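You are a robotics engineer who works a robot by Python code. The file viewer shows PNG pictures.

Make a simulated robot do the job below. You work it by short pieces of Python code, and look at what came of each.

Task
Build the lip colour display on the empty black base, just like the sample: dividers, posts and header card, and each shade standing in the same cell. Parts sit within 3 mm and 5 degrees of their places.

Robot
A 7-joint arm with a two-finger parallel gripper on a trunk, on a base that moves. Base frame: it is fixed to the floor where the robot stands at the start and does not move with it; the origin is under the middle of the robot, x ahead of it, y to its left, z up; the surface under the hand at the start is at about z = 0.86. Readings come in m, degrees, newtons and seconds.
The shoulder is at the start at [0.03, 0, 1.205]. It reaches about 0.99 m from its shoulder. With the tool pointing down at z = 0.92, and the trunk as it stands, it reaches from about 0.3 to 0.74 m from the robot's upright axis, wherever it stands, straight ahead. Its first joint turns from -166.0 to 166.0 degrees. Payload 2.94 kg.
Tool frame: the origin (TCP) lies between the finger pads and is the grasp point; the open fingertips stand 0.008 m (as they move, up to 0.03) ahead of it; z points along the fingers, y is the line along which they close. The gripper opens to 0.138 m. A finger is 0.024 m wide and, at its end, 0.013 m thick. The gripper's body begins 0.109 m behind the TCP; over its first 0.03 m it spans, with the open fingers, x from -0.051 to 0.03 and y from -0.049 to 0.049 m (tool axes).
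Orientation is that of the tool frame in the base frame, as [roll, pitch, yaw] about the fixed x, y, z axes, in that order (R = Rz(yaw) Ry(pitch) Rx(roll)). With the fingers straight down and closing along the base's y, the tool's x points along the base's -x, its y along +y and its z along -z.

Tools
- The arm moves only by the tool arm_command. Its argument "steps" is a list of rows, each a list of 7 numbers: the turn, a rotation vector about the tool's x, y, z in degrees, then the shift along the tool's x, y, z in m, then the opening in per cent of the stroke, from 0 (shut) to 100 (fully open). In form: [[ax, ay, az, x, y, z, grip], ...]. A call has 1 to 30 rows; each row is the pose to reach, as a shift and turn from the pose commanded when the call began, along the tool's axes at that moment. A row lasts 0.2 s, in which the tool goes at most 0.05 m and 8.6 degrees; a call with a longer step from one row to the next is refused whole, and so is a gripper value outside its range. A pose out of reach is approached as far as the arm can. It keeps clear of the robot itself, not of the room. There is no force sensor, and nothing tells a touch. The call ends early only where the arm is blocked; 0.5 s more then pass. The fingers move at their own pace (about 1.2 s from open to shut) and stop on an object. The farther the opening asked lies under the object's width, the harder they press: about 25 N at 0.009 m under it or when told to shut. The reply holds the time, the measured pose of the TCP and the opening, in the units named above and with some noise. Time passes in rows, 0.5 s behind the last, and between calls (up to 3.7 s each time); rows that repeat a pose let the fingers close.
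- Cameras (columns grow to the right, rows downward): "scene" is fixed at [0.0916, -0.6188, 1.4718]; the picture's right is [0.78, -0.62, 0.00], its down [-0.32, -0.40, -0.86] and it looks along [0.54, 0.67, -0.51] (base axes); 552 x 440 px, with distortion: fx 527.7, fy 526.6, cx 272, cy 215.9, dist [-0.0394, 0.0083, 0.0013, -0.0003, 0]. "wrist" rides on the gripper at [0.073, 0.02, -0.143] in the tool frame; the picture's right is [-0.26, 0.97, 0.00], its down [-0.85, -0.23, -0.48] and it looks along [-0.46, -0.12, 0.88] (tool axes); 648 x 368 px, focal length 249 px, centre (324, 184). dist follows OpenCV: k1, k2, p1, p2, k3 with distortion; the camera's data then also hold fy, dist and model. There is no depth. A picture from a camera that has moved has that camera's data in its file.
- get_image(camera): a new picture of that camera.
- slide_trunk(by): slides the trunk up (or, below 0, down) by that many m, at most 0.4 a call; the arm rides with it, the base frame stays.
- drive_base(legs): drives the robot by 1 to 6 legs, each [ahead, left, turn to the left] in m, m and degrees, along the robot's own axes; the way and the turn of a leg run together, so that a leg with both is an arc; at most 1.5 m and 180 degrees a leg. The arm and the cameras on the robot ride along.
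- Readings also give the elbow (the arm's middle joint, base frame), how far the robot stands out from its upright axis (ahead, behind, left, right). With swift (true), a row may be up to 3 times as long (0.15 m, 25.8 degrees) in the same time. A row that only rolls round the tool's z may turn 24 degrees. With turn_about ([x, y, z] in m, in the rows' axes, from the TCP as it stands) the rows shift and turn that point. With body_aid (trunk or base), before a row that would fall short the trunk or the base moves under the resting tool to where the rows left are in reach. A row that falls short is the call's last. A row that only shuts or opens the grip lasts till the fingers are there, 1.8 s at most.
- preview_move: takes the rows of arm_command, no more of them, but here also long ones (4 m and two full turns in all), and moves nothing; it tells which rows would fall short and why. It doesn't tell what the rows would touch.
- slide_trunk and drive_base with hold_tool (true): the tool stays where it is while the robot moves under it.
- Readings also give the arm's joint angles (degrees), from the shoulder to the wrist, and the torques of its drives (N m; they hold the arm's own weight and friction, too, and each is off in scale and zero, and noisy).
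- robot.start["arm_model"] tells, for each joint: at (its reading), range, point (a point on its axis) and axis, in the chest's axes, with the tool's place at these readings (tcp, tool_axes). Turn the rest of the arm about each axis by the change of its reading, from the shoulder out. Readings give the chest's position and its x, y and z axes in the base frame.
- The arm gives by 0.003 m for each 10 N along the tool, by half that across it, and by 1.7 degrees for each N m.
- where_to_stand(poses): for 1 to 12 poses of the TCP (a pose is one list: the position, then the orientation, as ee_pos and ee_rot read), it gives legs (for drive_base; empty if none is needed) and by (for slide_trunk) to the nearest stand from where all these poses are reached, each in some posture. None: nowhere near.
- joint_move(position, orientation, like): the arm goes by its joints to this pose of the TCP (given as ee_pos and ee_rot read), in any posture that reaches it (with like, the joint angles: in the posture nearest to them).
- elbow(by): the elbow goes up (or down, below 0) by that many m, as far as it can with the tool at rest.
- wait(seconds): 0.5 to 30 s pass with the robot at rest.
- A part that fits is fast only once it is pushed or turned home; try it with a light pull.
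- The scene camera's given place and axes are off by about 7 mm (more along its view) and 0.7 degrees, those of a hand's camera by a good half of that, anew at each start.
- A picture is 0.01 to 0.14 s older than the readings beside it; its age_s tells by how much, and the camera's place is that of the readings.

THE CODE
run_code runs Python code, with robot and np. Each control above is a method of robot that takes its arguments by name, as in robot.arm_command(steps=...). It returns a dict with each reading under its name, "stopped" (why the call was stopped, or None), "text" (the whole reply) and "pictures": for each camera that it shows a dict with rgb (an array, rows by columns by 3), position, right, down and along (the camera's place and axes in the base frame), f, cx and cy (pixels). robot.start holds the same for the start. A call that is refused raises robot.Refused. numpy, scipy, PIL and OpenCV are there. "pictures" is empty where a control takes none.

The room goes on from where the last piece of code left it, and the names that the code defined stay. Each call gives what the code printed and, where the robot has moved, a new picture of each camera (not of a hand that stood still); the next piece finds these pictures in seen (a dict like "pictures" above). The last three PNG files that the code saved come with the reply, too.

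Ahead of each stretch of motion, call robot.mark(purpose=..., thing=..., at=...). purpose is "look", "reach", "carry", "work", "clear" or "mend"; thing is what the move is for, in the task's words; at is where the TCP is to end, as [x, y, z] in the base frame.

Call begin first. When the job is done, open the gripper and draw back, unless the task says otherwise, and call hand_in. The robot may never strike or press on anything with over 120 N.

Request:
begin()

```text
The code runs in /workdir/runs/start0.
time_s: 0.0
ee_pos: [0.3956, -0.1776, 1.1804]
ee_rot: [-180.0, -0.1, -180.0]
gripper_width: 0.138
joint angles: [3.7, 6.3, -23.9, 107.6, 2.8, 66.7, -28.5]
joint torques: [0.04, -10.3, -0.5, -5.97, 0.0, 0.0, 0.17]
elbow: [0.101, -0.0203, 1.5558]
trunk travel left (down, up): [-0.425, 0.029]
robot x, y, heading: [0.003, -0.0014, 0.1]
stands out: [0.446, 0.283, 0.283, 0.283]
chest position: [-0.0, -0.0005, 1.2049]
chest axes: [[1.0, 0.0, 0.0], [0.0, 1.0, 0.0], [0.0, 0.0, 1.0]]
at 0 s; pictures: scene, wrist
```

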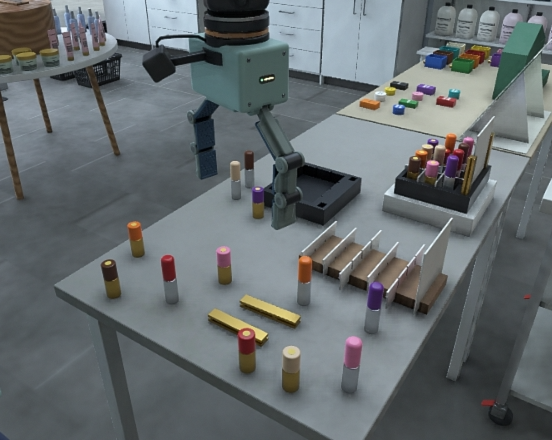

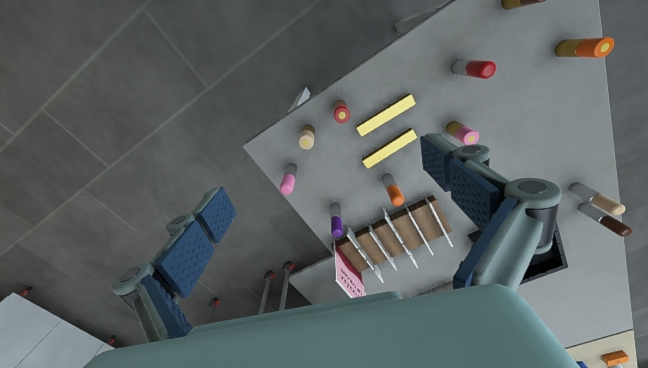

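```python
import cv2, json
from PIL import Image
print(robot.start.keys())
for k,v in robot.start.items():
    if k!='pictures': print(k, v)
for c,p in robot.start['pictures'].items():
    print(c, {k:v for k,v in p.items() if k!='rgb'})
sc=robot.start['pictures']['scene']['rgb']
def up(img,box,s,name):
    x0,y0,x1,y1=box
    im=cv2.resize(img[y0:y1,x0:x1],None,fx=s,fy=s,interpolation=cv2.INTER_CUBIC)
    Image.fromarray(im).save(name)
up(sc,(370,100,520,240),7,'a.png')
up(sc,(210,130,380,240),6,'b.png')
up(sc,(280,200,470,340),6,'c.png')
```

```text
dict_keys(['stopped', 'text', 'time_s', 'ee_pos', 'ee_rot', 'gripper_width', 'joint angles', 'joint torques', 'elbow', 'trunk travel left (down, up)', 'robot x, y, heading', 'stands out', 'chest position', 'chest axes', 'pictures', 'arm_model'])
stopped None
text time_s: 0.0
ee_pos: [0.3956, -0.1776, 1.1804]
ee_rot: [-180.0, -0.1, -180.0]
gripper_width: 0.138
joint angles: [3.7, 6.3, -23.9, 107.6, 2.8, 66.7, -28.5]
joint torques: [0.04, -10.3, -0.5, -5.97, 0.0, 0.0, 0.17]
elbow: [0.101, -0.0203, 1.5558]
trunk travel left (down, up): [-0.425, 0.029]
robot x, y, heading: [0.003, -0.0014, 0.1]
stands out: [0.446, 0.283, 0.283, 0.283]
chest position: [-0.0, -0.0005, 1.2049]
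chest axes: [[1.0, 0.0, 0.0], [0.0, 1.0, 0.0], [0.0, 0.0, 1.0]]
time_s 0.0
ee_pos [0.3956, -0.1776, 1.1804]
ee_rot [-180.0, -0.1, -180.0]
gripper_width 0.138
joint angles [3.7, 6.3, -23.9, 107.6, 2.8, 66.7, -28.5]
joint torques [0.04, -10.3, -0.5, -5.97, 0.0, 0.0, 0.17]
elbow [0.101, -0.0203, 1.5558]
trunk travel left (down, up) [-0.425, 0.029]
robot x, y, heading [0.003, -0.0014, 0.1]
stands out [0.446, 0.283, 0.283, 0.283]
chest position [-0.0, -0.0005, 1.2049]
chest axes [[1.0, 0.0, 0.0], [0.0, 1.0, 0.0], [0.0, 0.0, 1.0]]
arm_model {'at': [3.67, 6.29, -23.88, 107.56, 2.78, 66.7, -28.52], 'range': [[-164.0, 164.0], [-84.0, 118.0], [-147.0, 147.0], [2.0, 147.0], [-164.0, 164.0], [-115.0, 115.0], [-172.0, 172.0]], 'point': [[0.03, 0.0, -0.14], [0.03, 0.0, 0.0], [0.0418, -0.0008, 0.1073], [0.0995, -0.0183, 0.3544], [0.2026, -0.0724, 0.3415], [0.3946, -0.1768, 0.2473], [0.3947, -0.1768, 0.1773]], 'axis': [[0.0, 0.0, -1.0], [0.064, 0.9979, 0.0], [0.1094, -0.007, 0.994], [0.46, 0.8868, -0.0444], [0.807, -0.4385, -0.3955], [0.4775, 0.8787, 0.0002], [0.0001, 0.0002, -1.0]], 'slides': [False, False, False, False, False, False, False], 'tcp': [0.3947, -0.1768, -0.0247], 'tool_axes': [[-1.0, 0.0, -0.0001], [0.0, 1.0, 0.0002], [0.0001, 0.0002, -1.0]]}
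scene {'position': array([ 0.0916, -0.6188,  1.4718]), 'right': array([ 0.7825, -0.6226,  0.    ]), 'down': array([-0.3155, -0.3966, -0.8621]), 'along': array([ 0.5368,  0.6746, -0.5068]), 'f': 527.7, 'cx': 272.0, 'cy': 215.9, 'fy': 526.6, 'dist': array([-0.0394,  0.0083,  0.0013, -0.0003,  0.    ]), 'model': 'radial', 'age_s': 0.118}
wrist {'position': array([ 0.3215, -0.157 ,  1.323 ]), 'right': array([2.617e-01, 9.652e-01, 1.000e-04]), 'down': array([ 0.8493, -0.2303,  0.4751]), 'along': array([ 0.4585, -0.1243, -0.88  ]), 'f': 248.7, 'cx': 324.0, 'cy': 184.0, 'age_s': 0.113}
at 0 s; pictures: a.png, b.png, c.png
```

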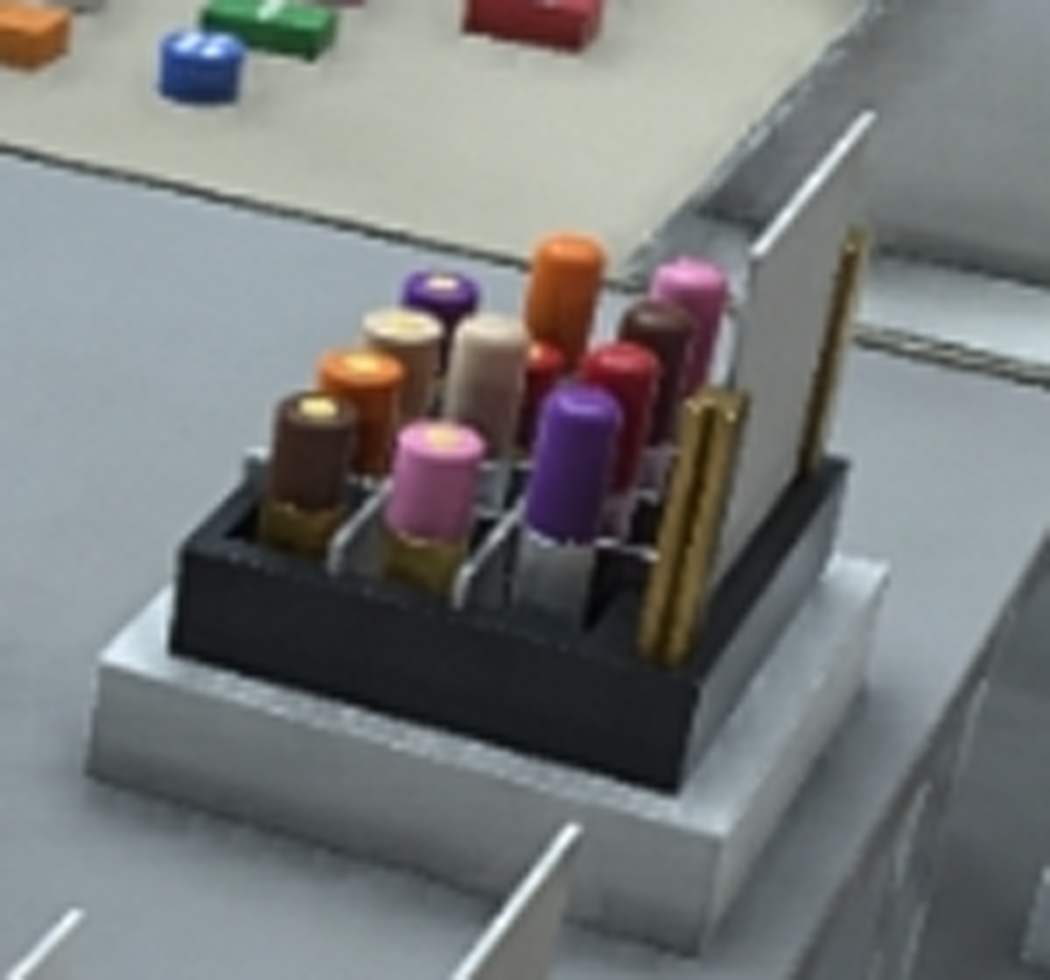

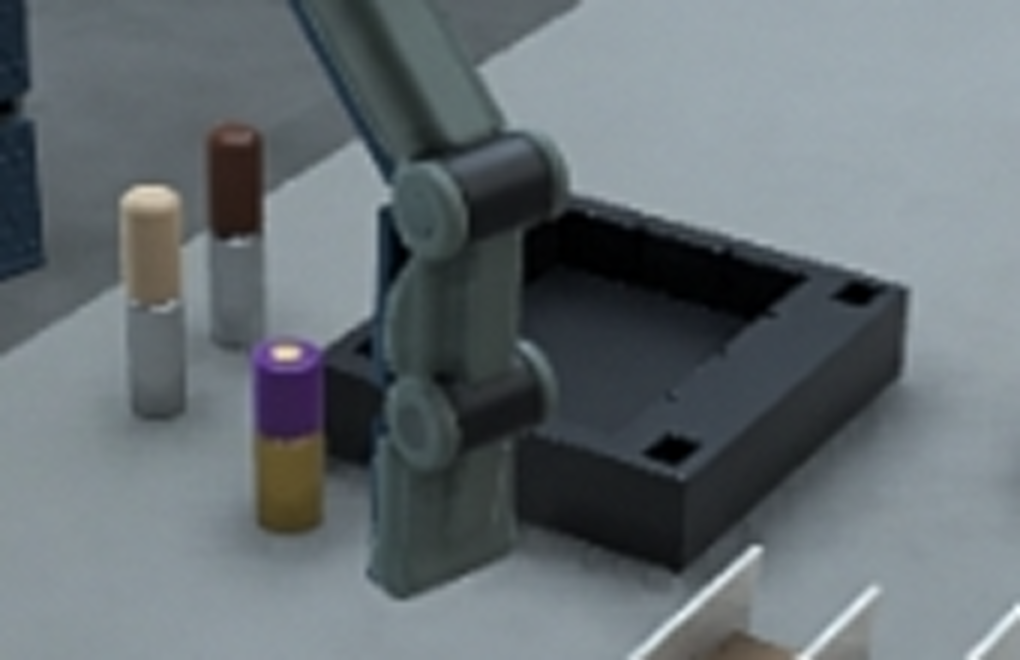

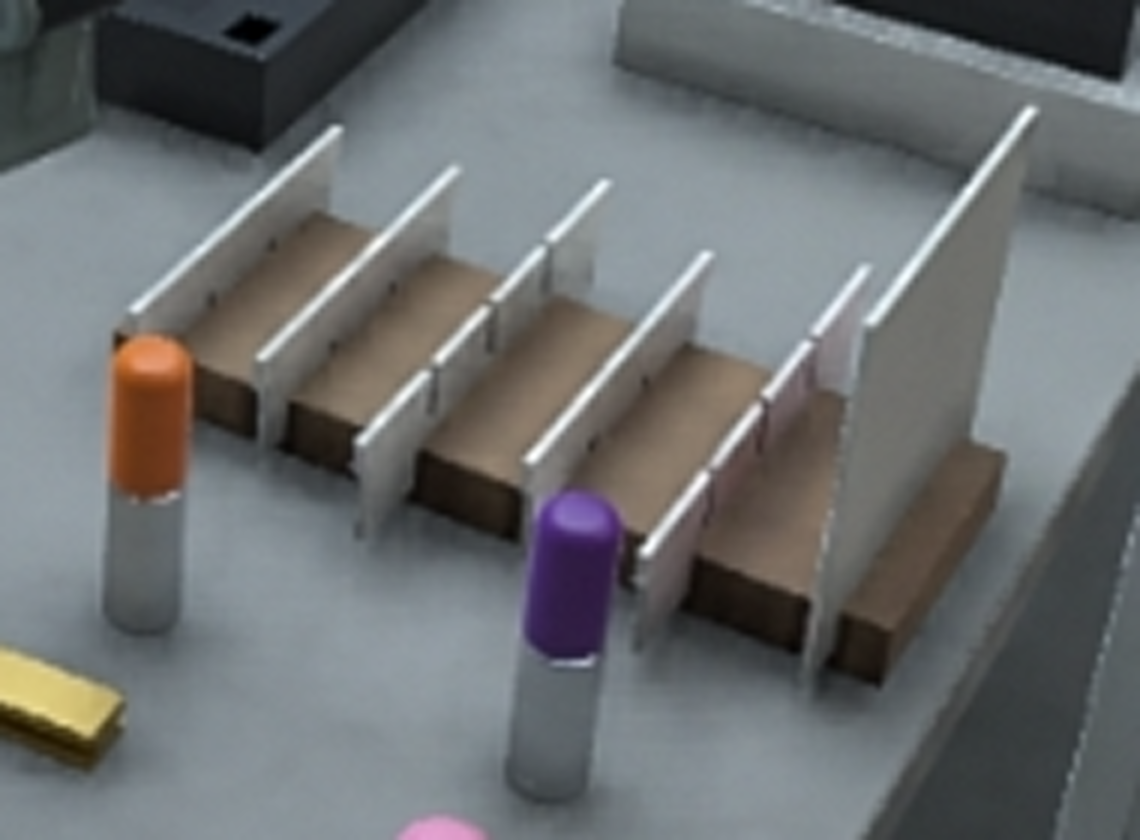

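```python
def grab(cam,n=6):
    ims=[];ps=[]
    for i in range(n):
        r=robot.get_image(camera=cam)
        p=r['pictures'][cam]; ims.append(p['rgb'].astype(np.float32)); ps.append(p)
    q=dict(ps[-1]); q['rgb']=np.clip(np.mean(ims,0),0,255).astype(np.uint8); q['f32']=np.mean(ims,0)
    for k in ['position','right','down','along']:
        q[k]=np.mean([p[k] for p in ps],0)
    q['r']={k:v for k,v in r.items() if k!='pictures'}
    return q
S0=grab('scene',8); W0=grab('wrist',8)
print(S0['r'])
print({k:v for k,v in W0.items() if k not in('rgb','f32','r')})
up(S0['rgb'],(0,0,552,440),2.5,'a.png')
up(W0['rgb'],(240,0,648,330),3.5,'b.png')
up(S0['rgb'],(190,280,330,400),8,'c.png')
```

```text
{'stopped': None, 'text': 'taken', 'taken': ''}
{'position': array([ 0.3215, -0.157 ,  1.323 ]), 'right': array([2.617e-01, 9.652e-01, 1.000e-04]), 'down': array([ 0.8493, -0.2303,  0.4751]), 'along': array([ 0.4585, -0.1243, -0.88  ]), 'f': 248.7, 'cx': 324.0, 'cy': 184.0, 'age_s': 0.113}
at 0 s; pictures: a.png, b.png, c.png
```

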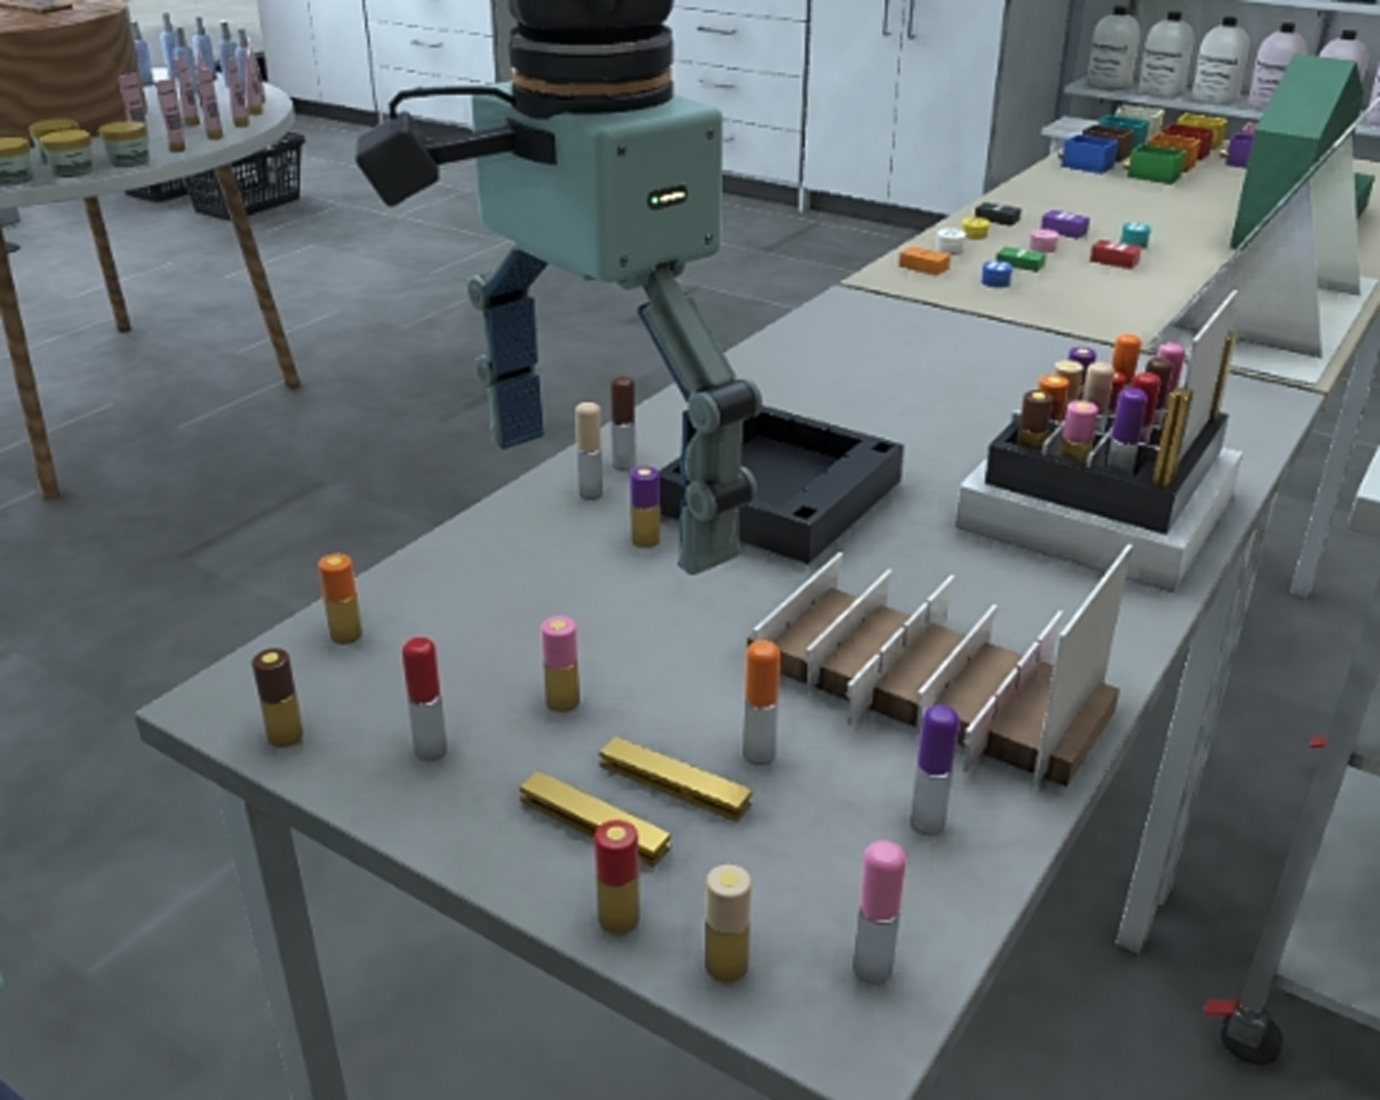

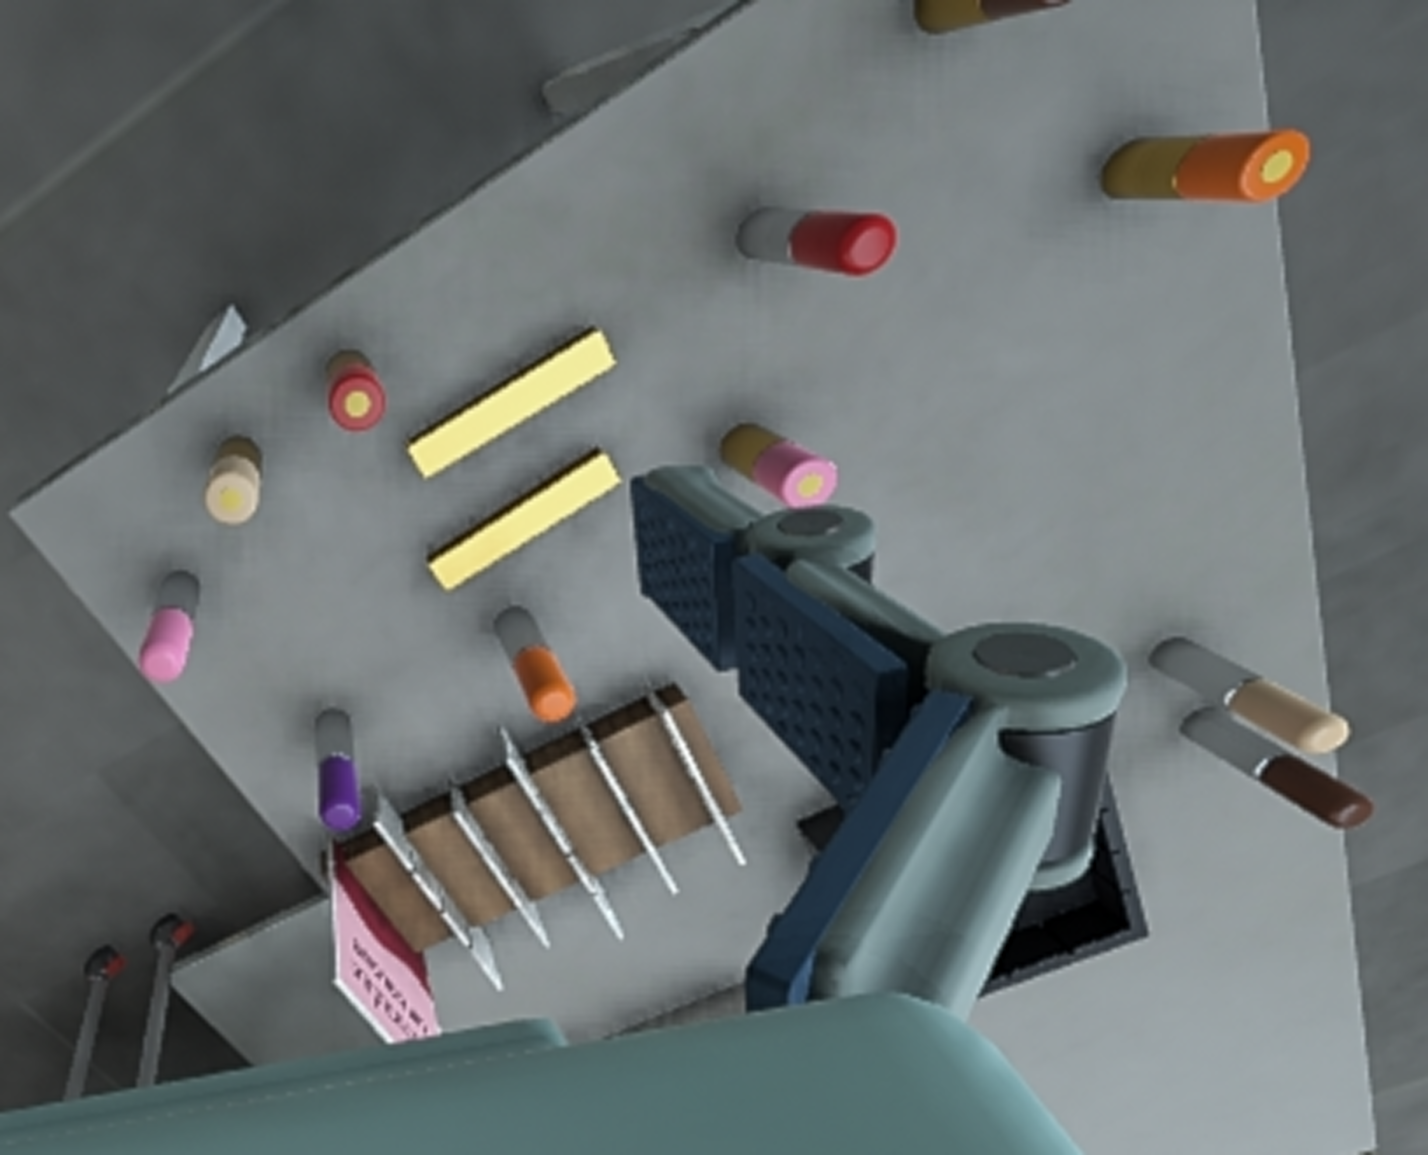

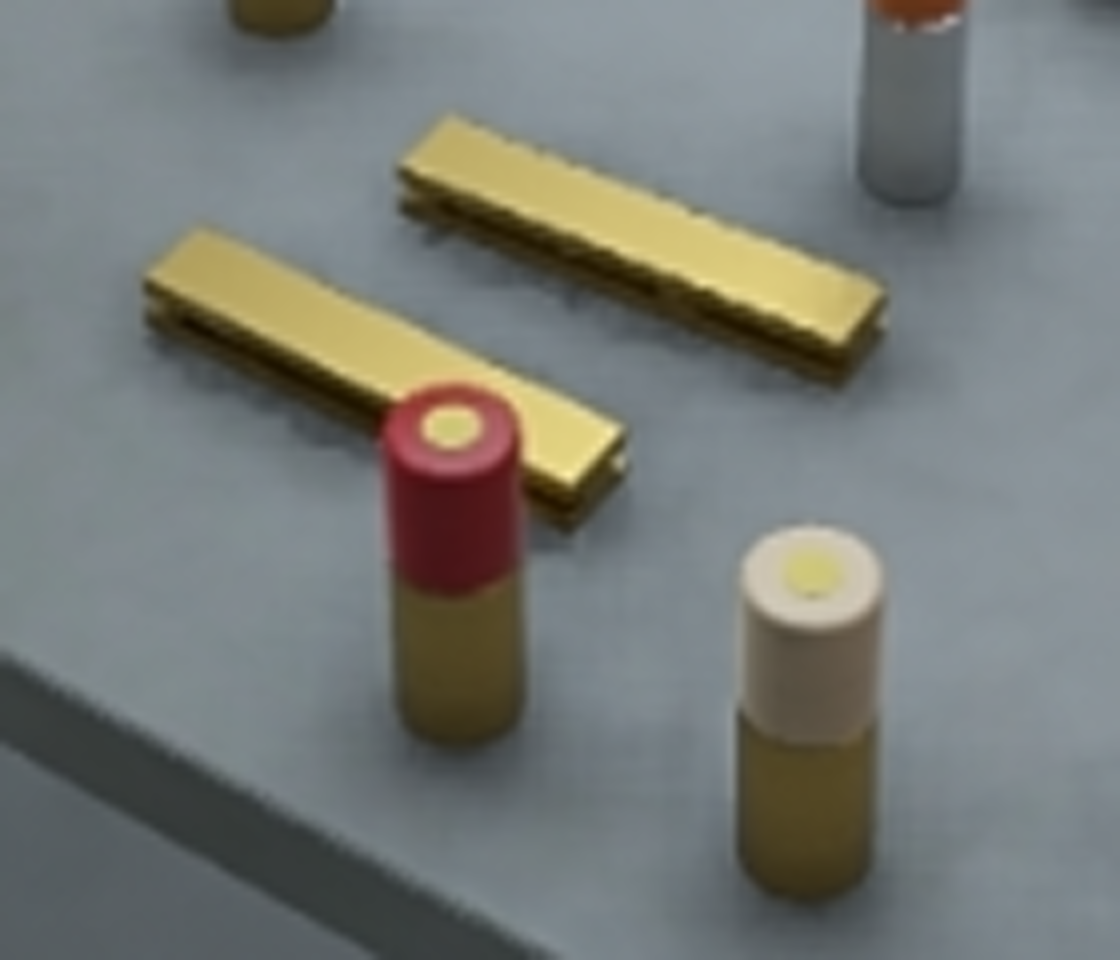

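```python
from scipy.spatial.transform import Rotation as Rot
from scipy.optimize import least_squares
np.set_printoptions(precision=4,suppress=True,linewidth=150)
def camR(p): return np.array([p['right'],p['down'],p['along']]).T
def proj(p,X):
    X=np.asarray(X,float); c=(X-p['position'])@camR(p)
    x=c[...,0]/c[...,2]; y=c[...,1]/c[...,2]
    if 'dist' in p:
        k1,k2,p1,p2,k3=p['dist']; r2=x*x+y*y; f=1+k1*r2+k2*r2*r2+k3*r2**3
        x,y=x*f+2*p1*x*y+p2*(r2+2*x*x), y*f+p1*(r2+2*y*y)+2*p2*x*y
    return np.stack([p['f']*x+p['cx'],p.get('fy',p['f'])*y+p['cy']],-1)
def ray(p,uv):
    uv=np.asarray(uv,float)
    x=(uv[0]-p['cx'])/p['f']; y=(uv[1]-p['cy'])/p.get('fy',p['f'])
    if 'dist' in p:
        x,y=cv2.undistortPoints(np.array([[[x,y]]]),np.eye(3),np.array(p['dist']))[0,0]
    d=camR(p)@np.array([x,y,1]); return d/np.linalg.norm(d)
def onz(p,uv,z):
    d=ray(p,uv); return p['position']+d*(z-p['position'][2])/d[2]
def tri(obs):
    A=np.zeros((3,3));b=np.zeros(3)
    for p,uv in obs:
        d=ray(p,uv); M=np.eye(3)-np.outer(d,d); A+=M; b+=M@p['position']
    X=np.linalg.solve(A,b)
    return X,[np.round(proj(p,X)-uv,1) for p,uv in obs]
def topview(p,z,x0,x1,y0,y1,res=0.001):
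    xs=np.arange(x1,x0,-res); ys=np.arange(y1,y0,-res)
    Xg,Yg=np.meshgrid(xs,ys,indexing='ij')
    uv=proj(p,np.stack([Xg,Yg,np.full_like(Xg,z)],-1)).astype(np.float32)
    im=cv2.remap(p['rgb'],uv[...,0],uv[...,1],cv2.INTER_CUBIC)
    for x in np.arange(np.ceil(x0*10)/10,x1,0.1):
        r=int(round((x1-x)/res)); cv2.line(im,(0,r),(im.shape[1],r),(0,255,0),1); cv2.putText(im,'x%.1f'%x,(2,r-2),0,0.4,(255,255,0),1)
    for y in np.arange(np.ceil(y0*10)/10,y1,0.1):
        c=int(round((y1-y)/res)); cv2.line(im,(c,0),(c,im.shape[0]),(0,255,0),1); cv2.putText(im,'y%.1f'%y,(c+2,12),0,0.4,(255,255,0),1)
    return im
a=robot.get_image(camera='scene')['pictures']['scene']['rgb'].astype(int); b=robot.get_image(camera='scene')['pictures']['scene']['rgb'].astype(int)
print(np.abs(a-b).mean())
Image.fromarray(topview(S0,0.86,0.15,1.2,-0.5,0.5)).save('a.png')
Image.fromarray(topview(W0,0.86,0.15,1.2,-0.5,0.5)).save('b.png')
def sc_(u,v): return ((u+.5)/2.5-.5,(v+.5)/2.5-.5)
def wr_(u,v): return ((u+.5)/3.5-.5+240,(v+.5)/3.5-.5)
for n,s,w in [('orangeG',(337,561),(1277,165)),('pinkG',(559,624),(810,485)),('redG',(617,833),(356,403)),('beigeG',(729,879),(231,498))]:
    print(n,tri([(S0,sc_(*s)),(W0,wr_(*w))]))
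```

```text
0.8022246925779535
orangeG (array([0.4084, 0.1813, 0.9701]), [array([0.9, 0.1]), array([ 1.2, -1.3])])
pinkG (array([0.495 , 0.0261, 0.9597]), [array([-1. ,  0.4]), array([-0.4,  1.3])])
redG (array([ 0.4124, -0.1549,  0.9466]), [array([-1. ,  0.4]), array([-0.2,  1.1])])
beigeG (array([ 0.4406, -0.2198,  0.943 ]), [array([-1.4,  0.7]), array([-0.1,  1.4])])
at 0 s; pictures: a.png, b.png
```

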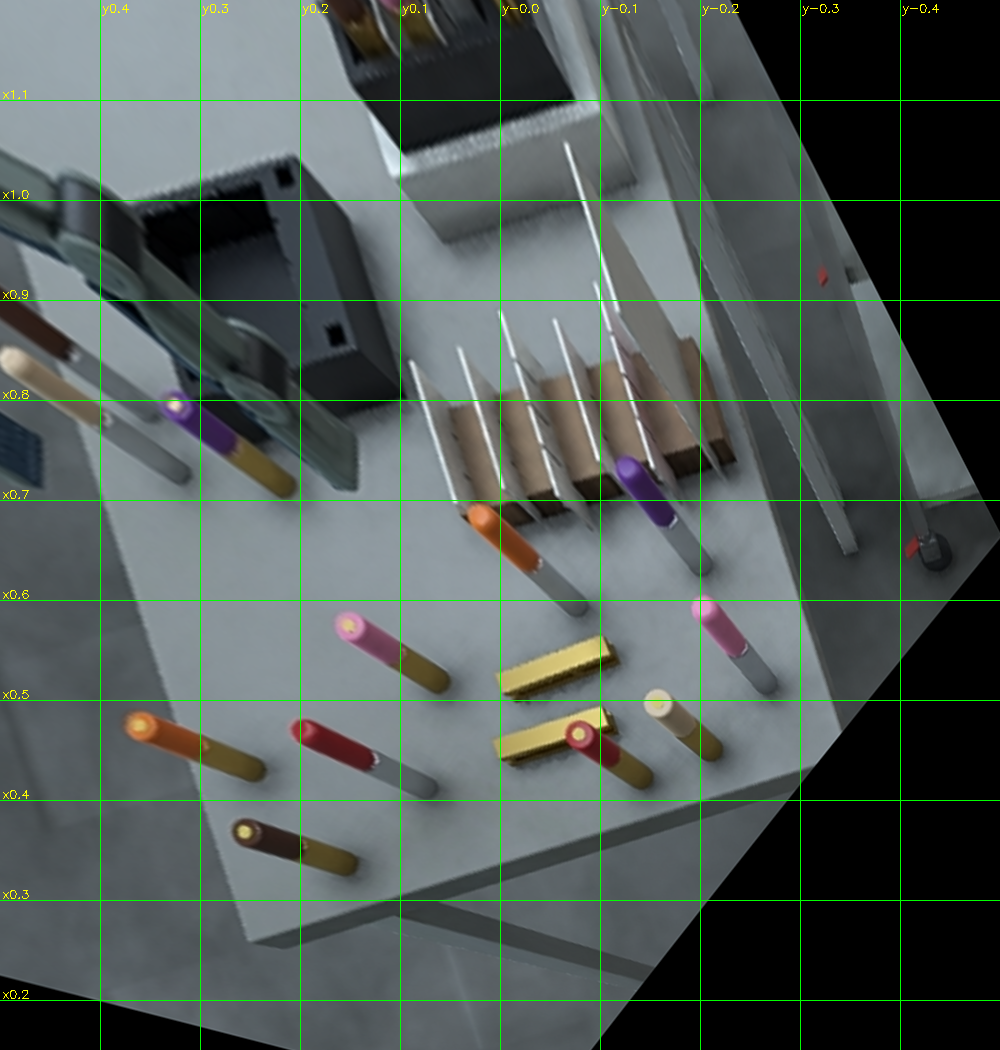

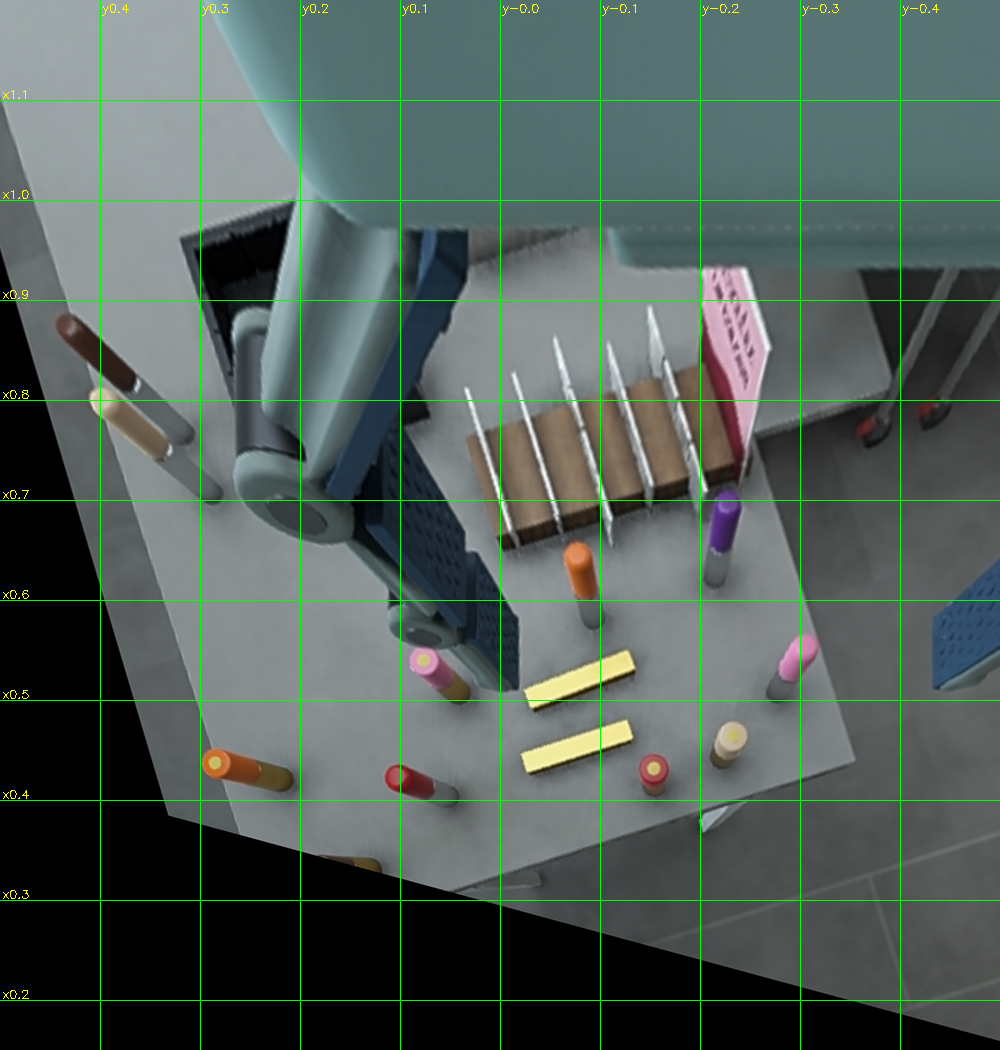

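```python
def topview2(p,z,x0,x1,y0,y1,res,step):
    xs=np.arange(x1,x0,-res); ys=np.arange(y1,y0,-res)
    Xg,Yg=np.meshgrid(xs,ys,indexing='ij'); P=np.stack([Xg,Yg,np.full_like(Xg,z)],-1)
    uv=proj(p,P).astype(np.float32)
    c=(P-p['position'])@camR(p); bad=(c[...,2]<=0)|(np.hypot(c[...,0],c[...,1])>1.8*c[...,2])
    uv[bad]=-10
    im=cv2.remap(p['rgb'],uv[...,0],uv[...,1],cv2.INTER_CUBIC)
    for x in np.arange(np.ceil(x0/step)*step,x1,step):
        r=int(round((x1-x)/res)); cv2.line(im,(0,r),(im.shape[1],r),(0,255,0),1); cv2.putText(im,'x%.2f'%x,(2,r-2),0,0.4,(255,255,0),1)
    for y in np.arange(np.ceil(y0/step)*step,y1,step):
        c=int(round((y1-y)/res)); cv2.line(im,(c,0),(c,im.shape[0]),(0,255,0),1); cv2.putText(im,'y%.2f'%y,(c+2,12),0,0.4,(255,255,0),1)
    return im
Image.fromarray(topview2(S0,0,-0.5,2.5,-1,2.5,0.0035,0.5)).save('a.png')
Image.fromarray(topview2(W0,0,-0.5,2.5,-1,2.5,0.0035,0.5)).save('b.png')
base=[0.86,0.21,0.92]
for name,ps in [('base',[base]),('base+card',[base,[0.78,-0.22,1.0]]),('base+pink',[base,[0.51,-0.27,0.95]]),('all',[base,[0.51,-0.27,0.95],[0.78,-0.22,1.0],[0.33,0.14,0.93],[0.42,-0.15,0.93]]),('sample',[[1.08,0,1.05]]),('far',[[1.3,0.3,0.92]])]:
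    r=robot.where_to_stand(poses=[list(p)+[180,0,180] for p in ps]); print(name,r['text'])
```

```text
base legs: [[0.375, 0.525, 0.0]]
by: 0.0
base+card legs: [[0.975, -0.375, 0.0], [0.0, 0.0, 15.0]]
by: 0.0
base+pink legs: [[0.975, -0.375, 0.0], [0.0, 0.0, 15.0]]
by: 0.0
all legs: [[0.675, 0.3, 0.0], [0.0, 0.0, -15.0]]
by: -0.3
sample legs: [[0.825, -0.45, 0.0]]
by: 0.0
far legs: [[0.825, 0.375, 0.0]]
by: -0.3
at 0 s; pictures: scene, wrist, a.png, b.png
```

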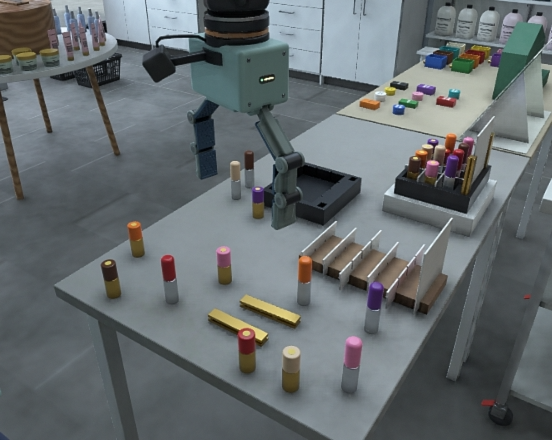

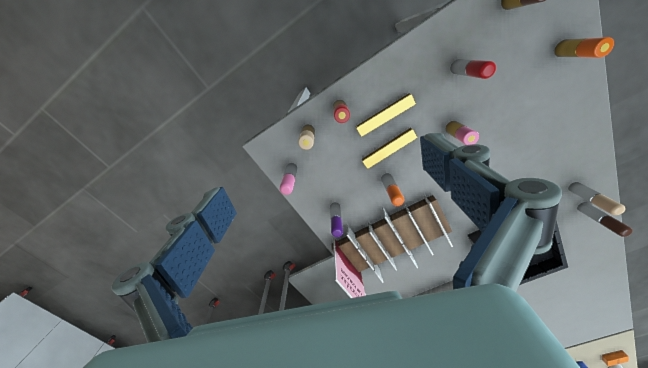

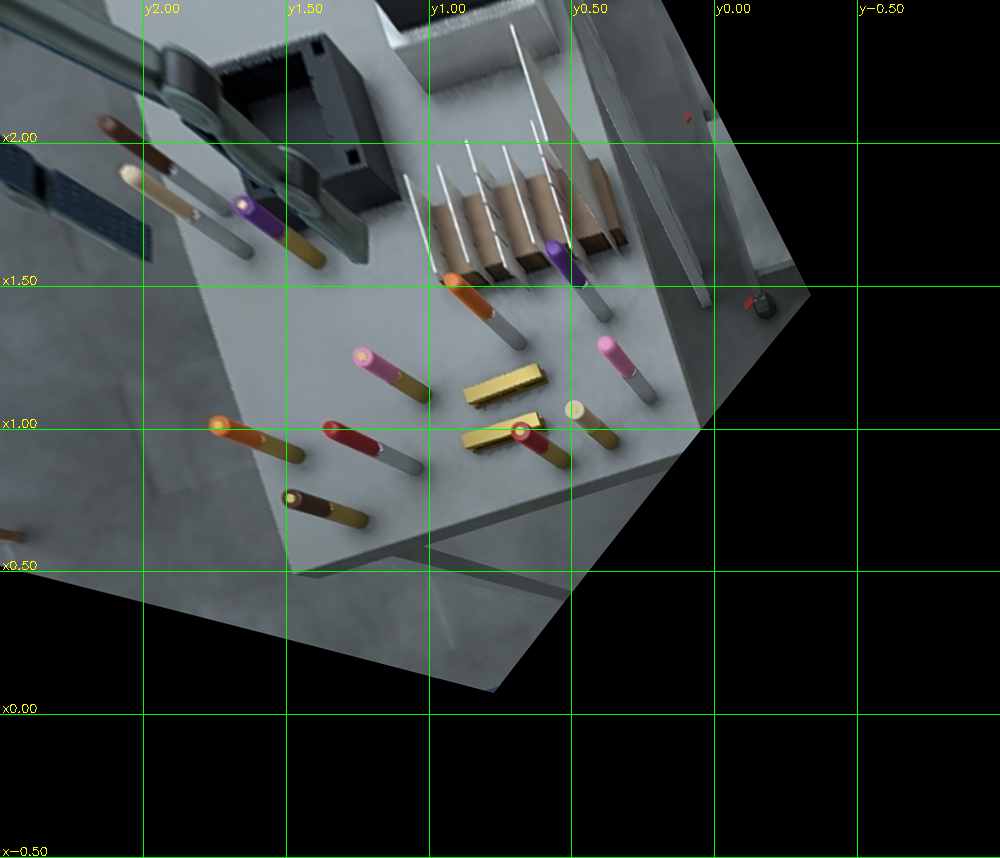

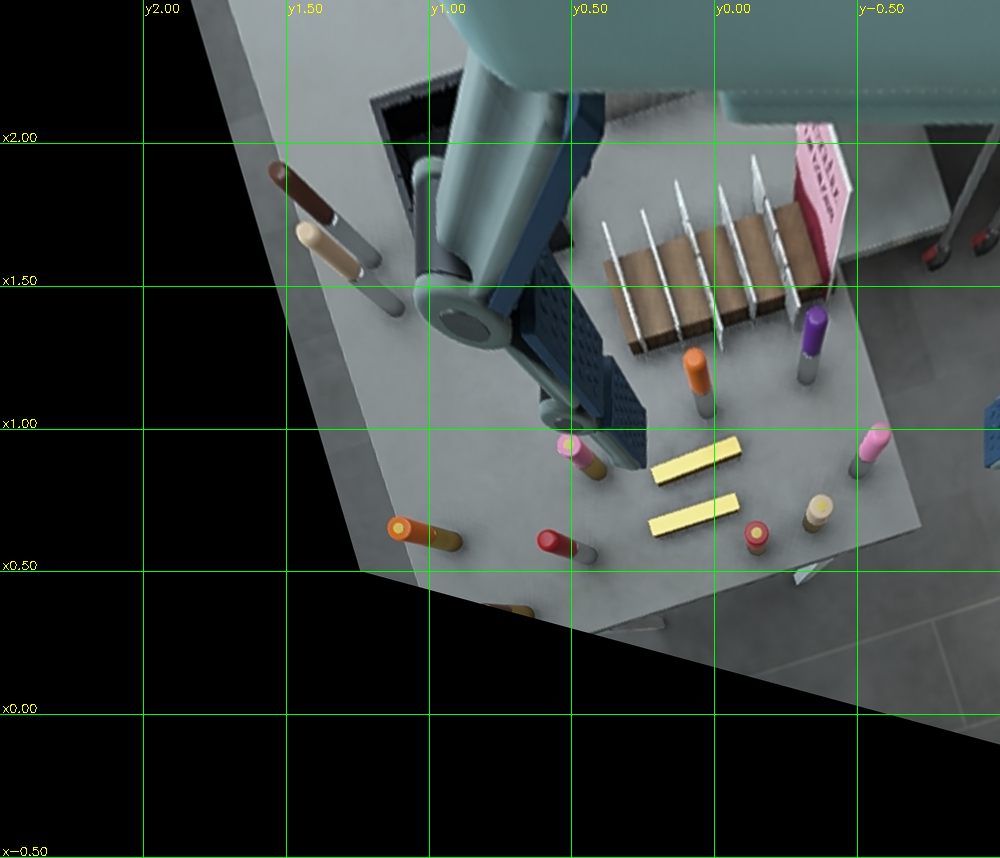

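```python
LOG=[('S0',S0),('W0',W0)]
def rd(r): 
    print(r['stopped'], 't',r['time_s'],'pos',r['ee_pos'],'rot',r['ee_rot'],'w',r['gripper_width'],'q',r['joint angles'],'base',r['robot x, y, heading'],'chest',r['chest position'])
robot.mark(purpose='reach',thing='dividers in the rack, from the long side of the table',at=[0.46,0.21,1.18])
r=robot.drive_base(legs=[[-0.04,0.33,0],[0.281,0.626,-73.7]])
print(r['text'])
S1=grab('scene',6); W1=grab('wrist',6); LOG+=[('S1',S1),('W1',W1)]
up(S1['rgb'],(0,0,552,440),2.5,'a.png'); up(W1['rgb'],(0,0,648,368),2.4,'b.png')
```

```text
time_s: 8.9
ee_pos: [0.4679, 0.2174, 1.1808]
ee_rot: [-180.0, 0.1, 106.8]
gripper_width: 0.138
joint angles: [3.7, 6.3, -23.9, 107.6, 2.8, 66.7, -28.5]
joint torques: [0.17, -10.7, -0.59, -6.06, -0.09, -0.01, 0.25]
elbow: [0.5322, 0.5434, 1.557]
trunk travel left (down, up): [-0.425, 0.029]
robot x, y, heading: [0.5239, 0.6471, -73.2]
stands out: [0.446, 0.283, 0.283, 0.283]
chest position: [0.5225, 0.646, 1.2046]
chest axes: [[0.2891, -0.9573, 0.0001], [0.9573, 0.2891, -0.0005], [0.0004, 0.0002, 1.0]]
cut short: leg 2
at 9 s; pictures: scene, wrist, a.png, b.png
```

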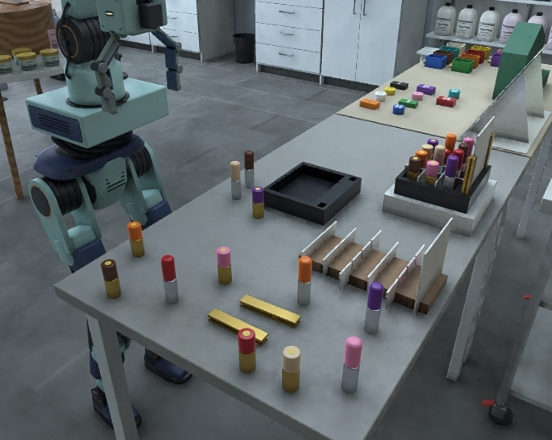

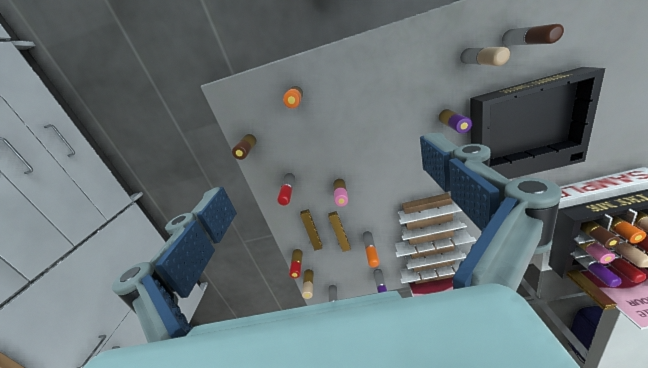

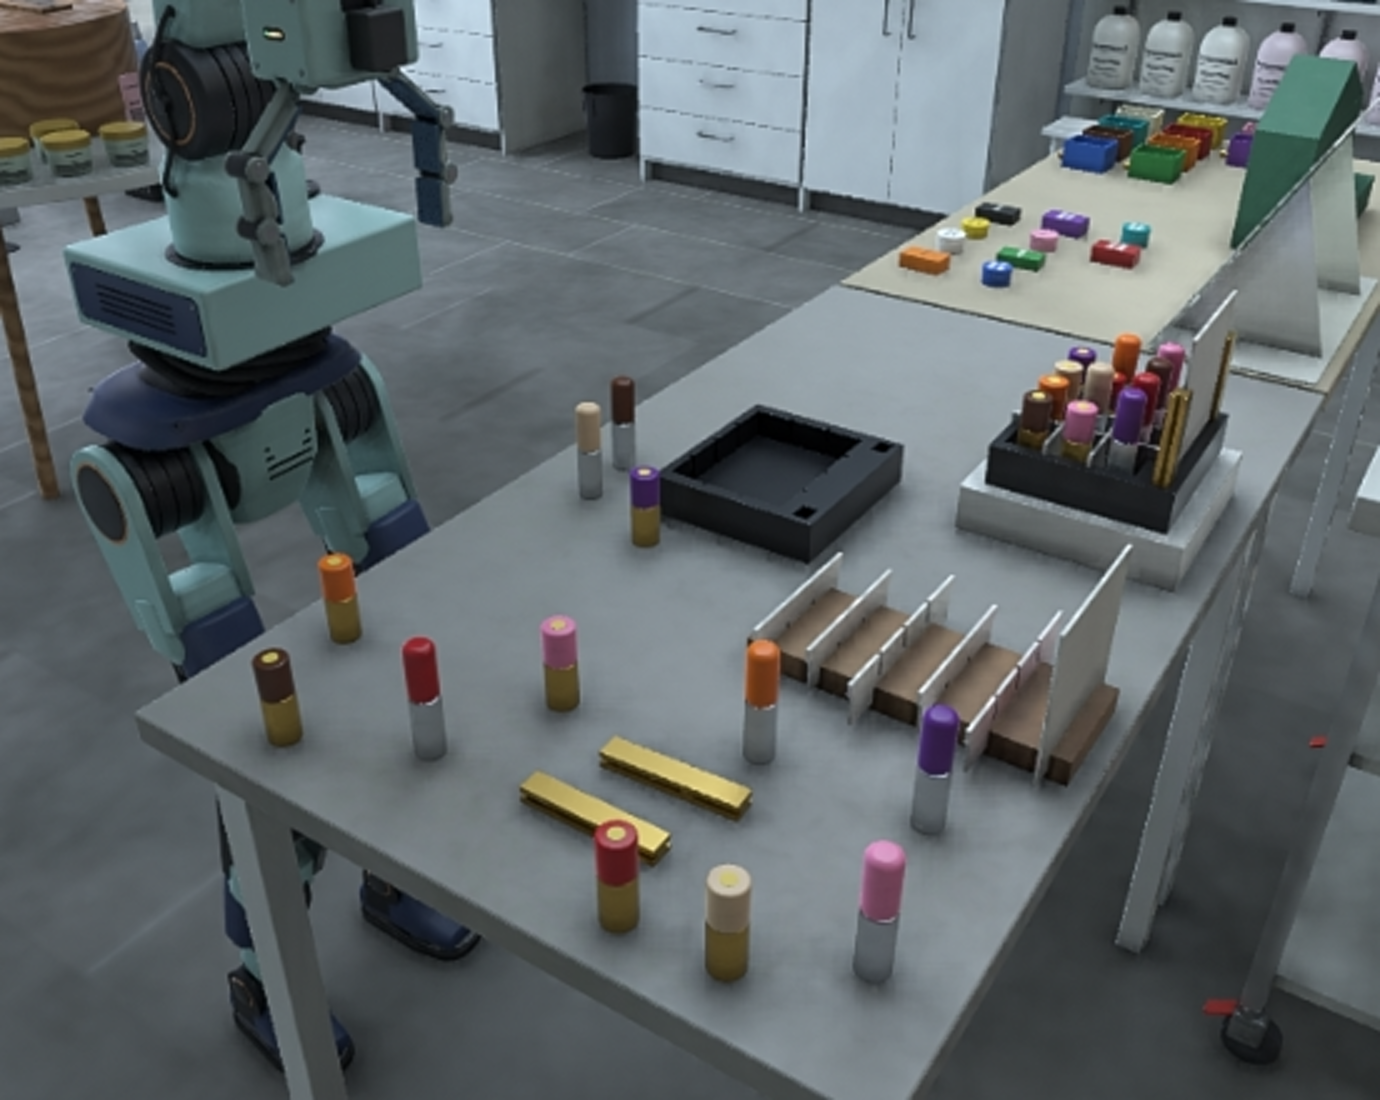

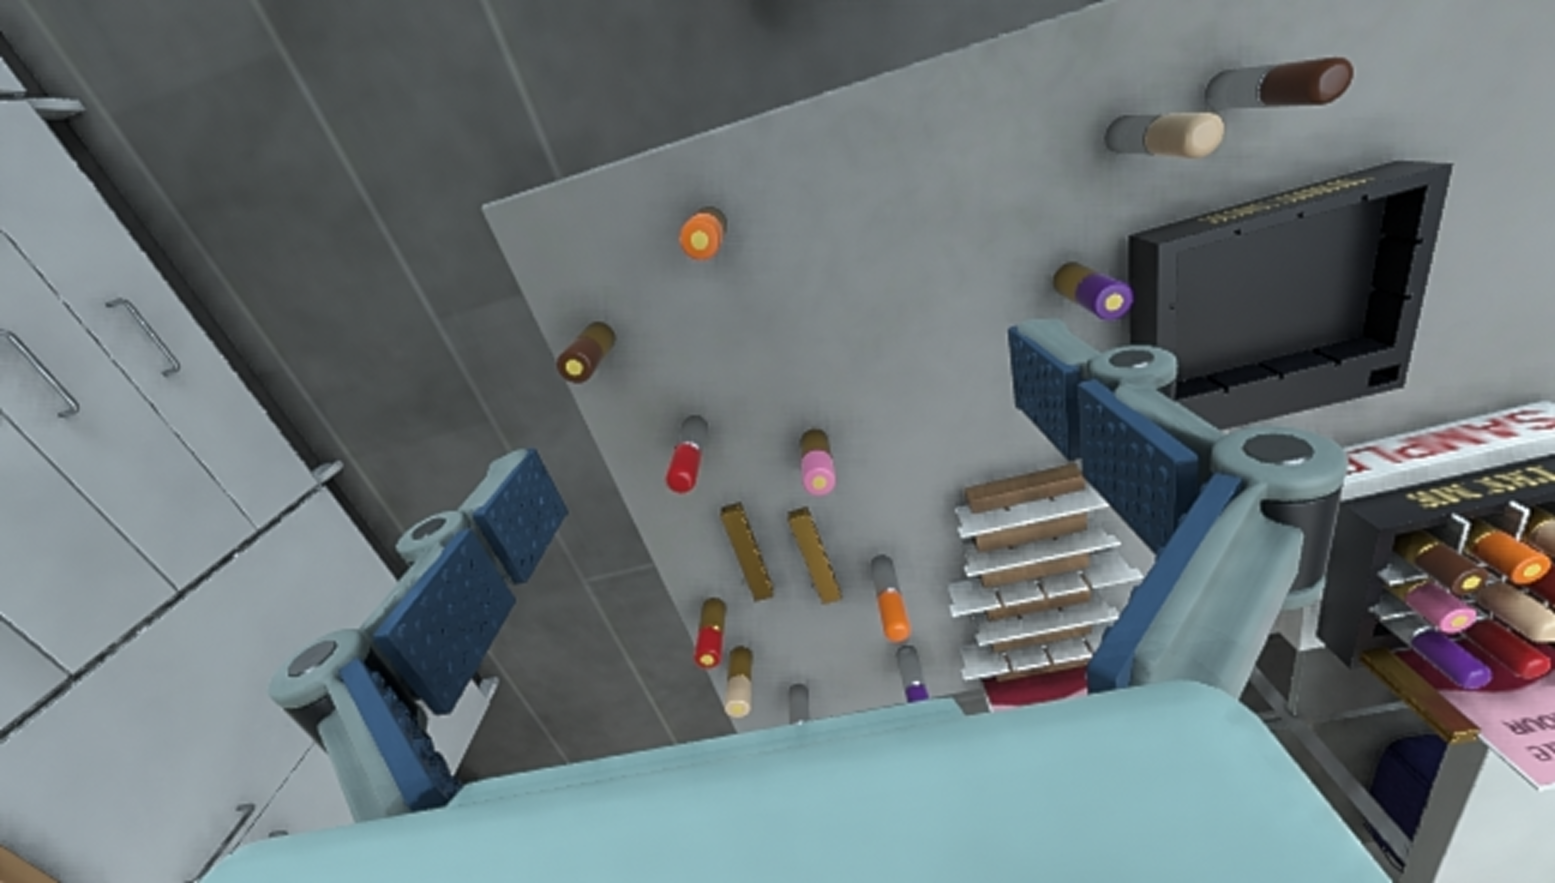

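```python
print(r['stopped'], r.keys())
ch=np.array(r['chest position']); CA=np.array(r['chest axes'])
for uv in [(417,213),(217,300),(66,250)]:
    X=onz(S1,sc_(*uv),1.065); print(X, (X-ch)@CA)
for uv in [(480,940),(350,1065),(365,915),(237,1020)]:
    X=onz(S1,sc_(*uv),0.01); print('foot',X, (X-ch)@CA)
def w1(u,v): return ((u+.5)/2.4-.5,(v+.5)/2.4-.5)
print(tri([(S0,sc_(135,713)),(W1,w1(483,206))]))
for n,s,w,w_ in [('orangeG',(337,561),(1277,165),(700,240)),('pinkG',(559,624),(810,485),(819,482)),('redG',(617,833),(356,403),(707,659)),('beigeG',(729,879),(231,498),(738,709))]:
    print(n,tri([(W0,wr_(*w)),(W1,w1(*w_))]),tri([(S0,sc_(*s)),(W1,w1(*w_))]))
g=lambda im,gm=0.55: (255*(np.asarray(im,np.float32)/255)**gm).astype(np.uint8)
up(g(W1['f32']),(455,55,620,190),8,'a.png')
up(W1['rgb'],(380,180,490,310),9,'b.png')
up(g(S1['f32']),(255,152,370,232),11,'c.png')
```

```text
None dict_keys(['stopped', 'text', 'time_s', 'ee_pos', 'ee_rot', 'gripper_width', 'joint angles', 'joint torques', 'elbow', 'trunk travel left (down, up)', 'robot x, y, heading', 'stands out', 'chest position', 'chest axes', 'cut short', 'pictures'])
[0.7321 0.6365 1.065 ] [ 0.0515 -0.2034 -0.1396]
[0.4633 0.5121 1.065 ] [-0.1453  0.0179 -0.1395]
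[0.4008 0.7485 1.065 ] [ 0.0629  0.1461 -0.1397]
foot [0.7022 0.6144 0.01  ] [ 0.0212 -0.1814 -1.1946]
foot [0.4564 0.5348 0.01  ] [-0.1261  0.0309 -1.1946]
foot [0.5937 0.7615 0.01  ] [ 0.1307 -0.035  -1.1947]
foot [0.3682 0.6958 0.01  ] [ 0.0025  0.1619 -1.1946]
(array([0.2569, 0.2326, 0.8717]), [array([1. , 0.1]), array([-1.1, -0.4])])
orangeG (array([0.4191, 0.2223, 0.9267]), [array([ 0.6, -1.2]), array([0.9, 0.3])]) (array([0.4219, 0.2249, 0.9443]), [array([-1.1,  0.1]), array([1.3, 0.6])])
pinkG (array([0.5062, 0.0431, 0.9276]), [array([ 0.2, -1.2]), array([0.9, 0.5])]) (array([0.5072, 0.0498, 0.9406]), [array([-2.2,  1. ]), array([2.2, 1.2])])
redG (array([ 0.4134, -0.1536,  0.9285]), [array([ 0.1, -1.2]), array([0.8, 0.4])]) (array([ 0.4161, -0.146 ,  0.9365]), [array([-2.4,  1. ]), array([1.5, 0.8])])
beigeG (array([ 0.4414, -0.2207,  0.9298]), [array([ 0. , -0.7]), array([0.4, 0.3])]) (array([ 0.4438, -0.2145,  0.936 ]), [array([-2.1,  1.2]), array([1.3, 0.8])])
at 9 s; pictures: a.png, b.png, c.png
```

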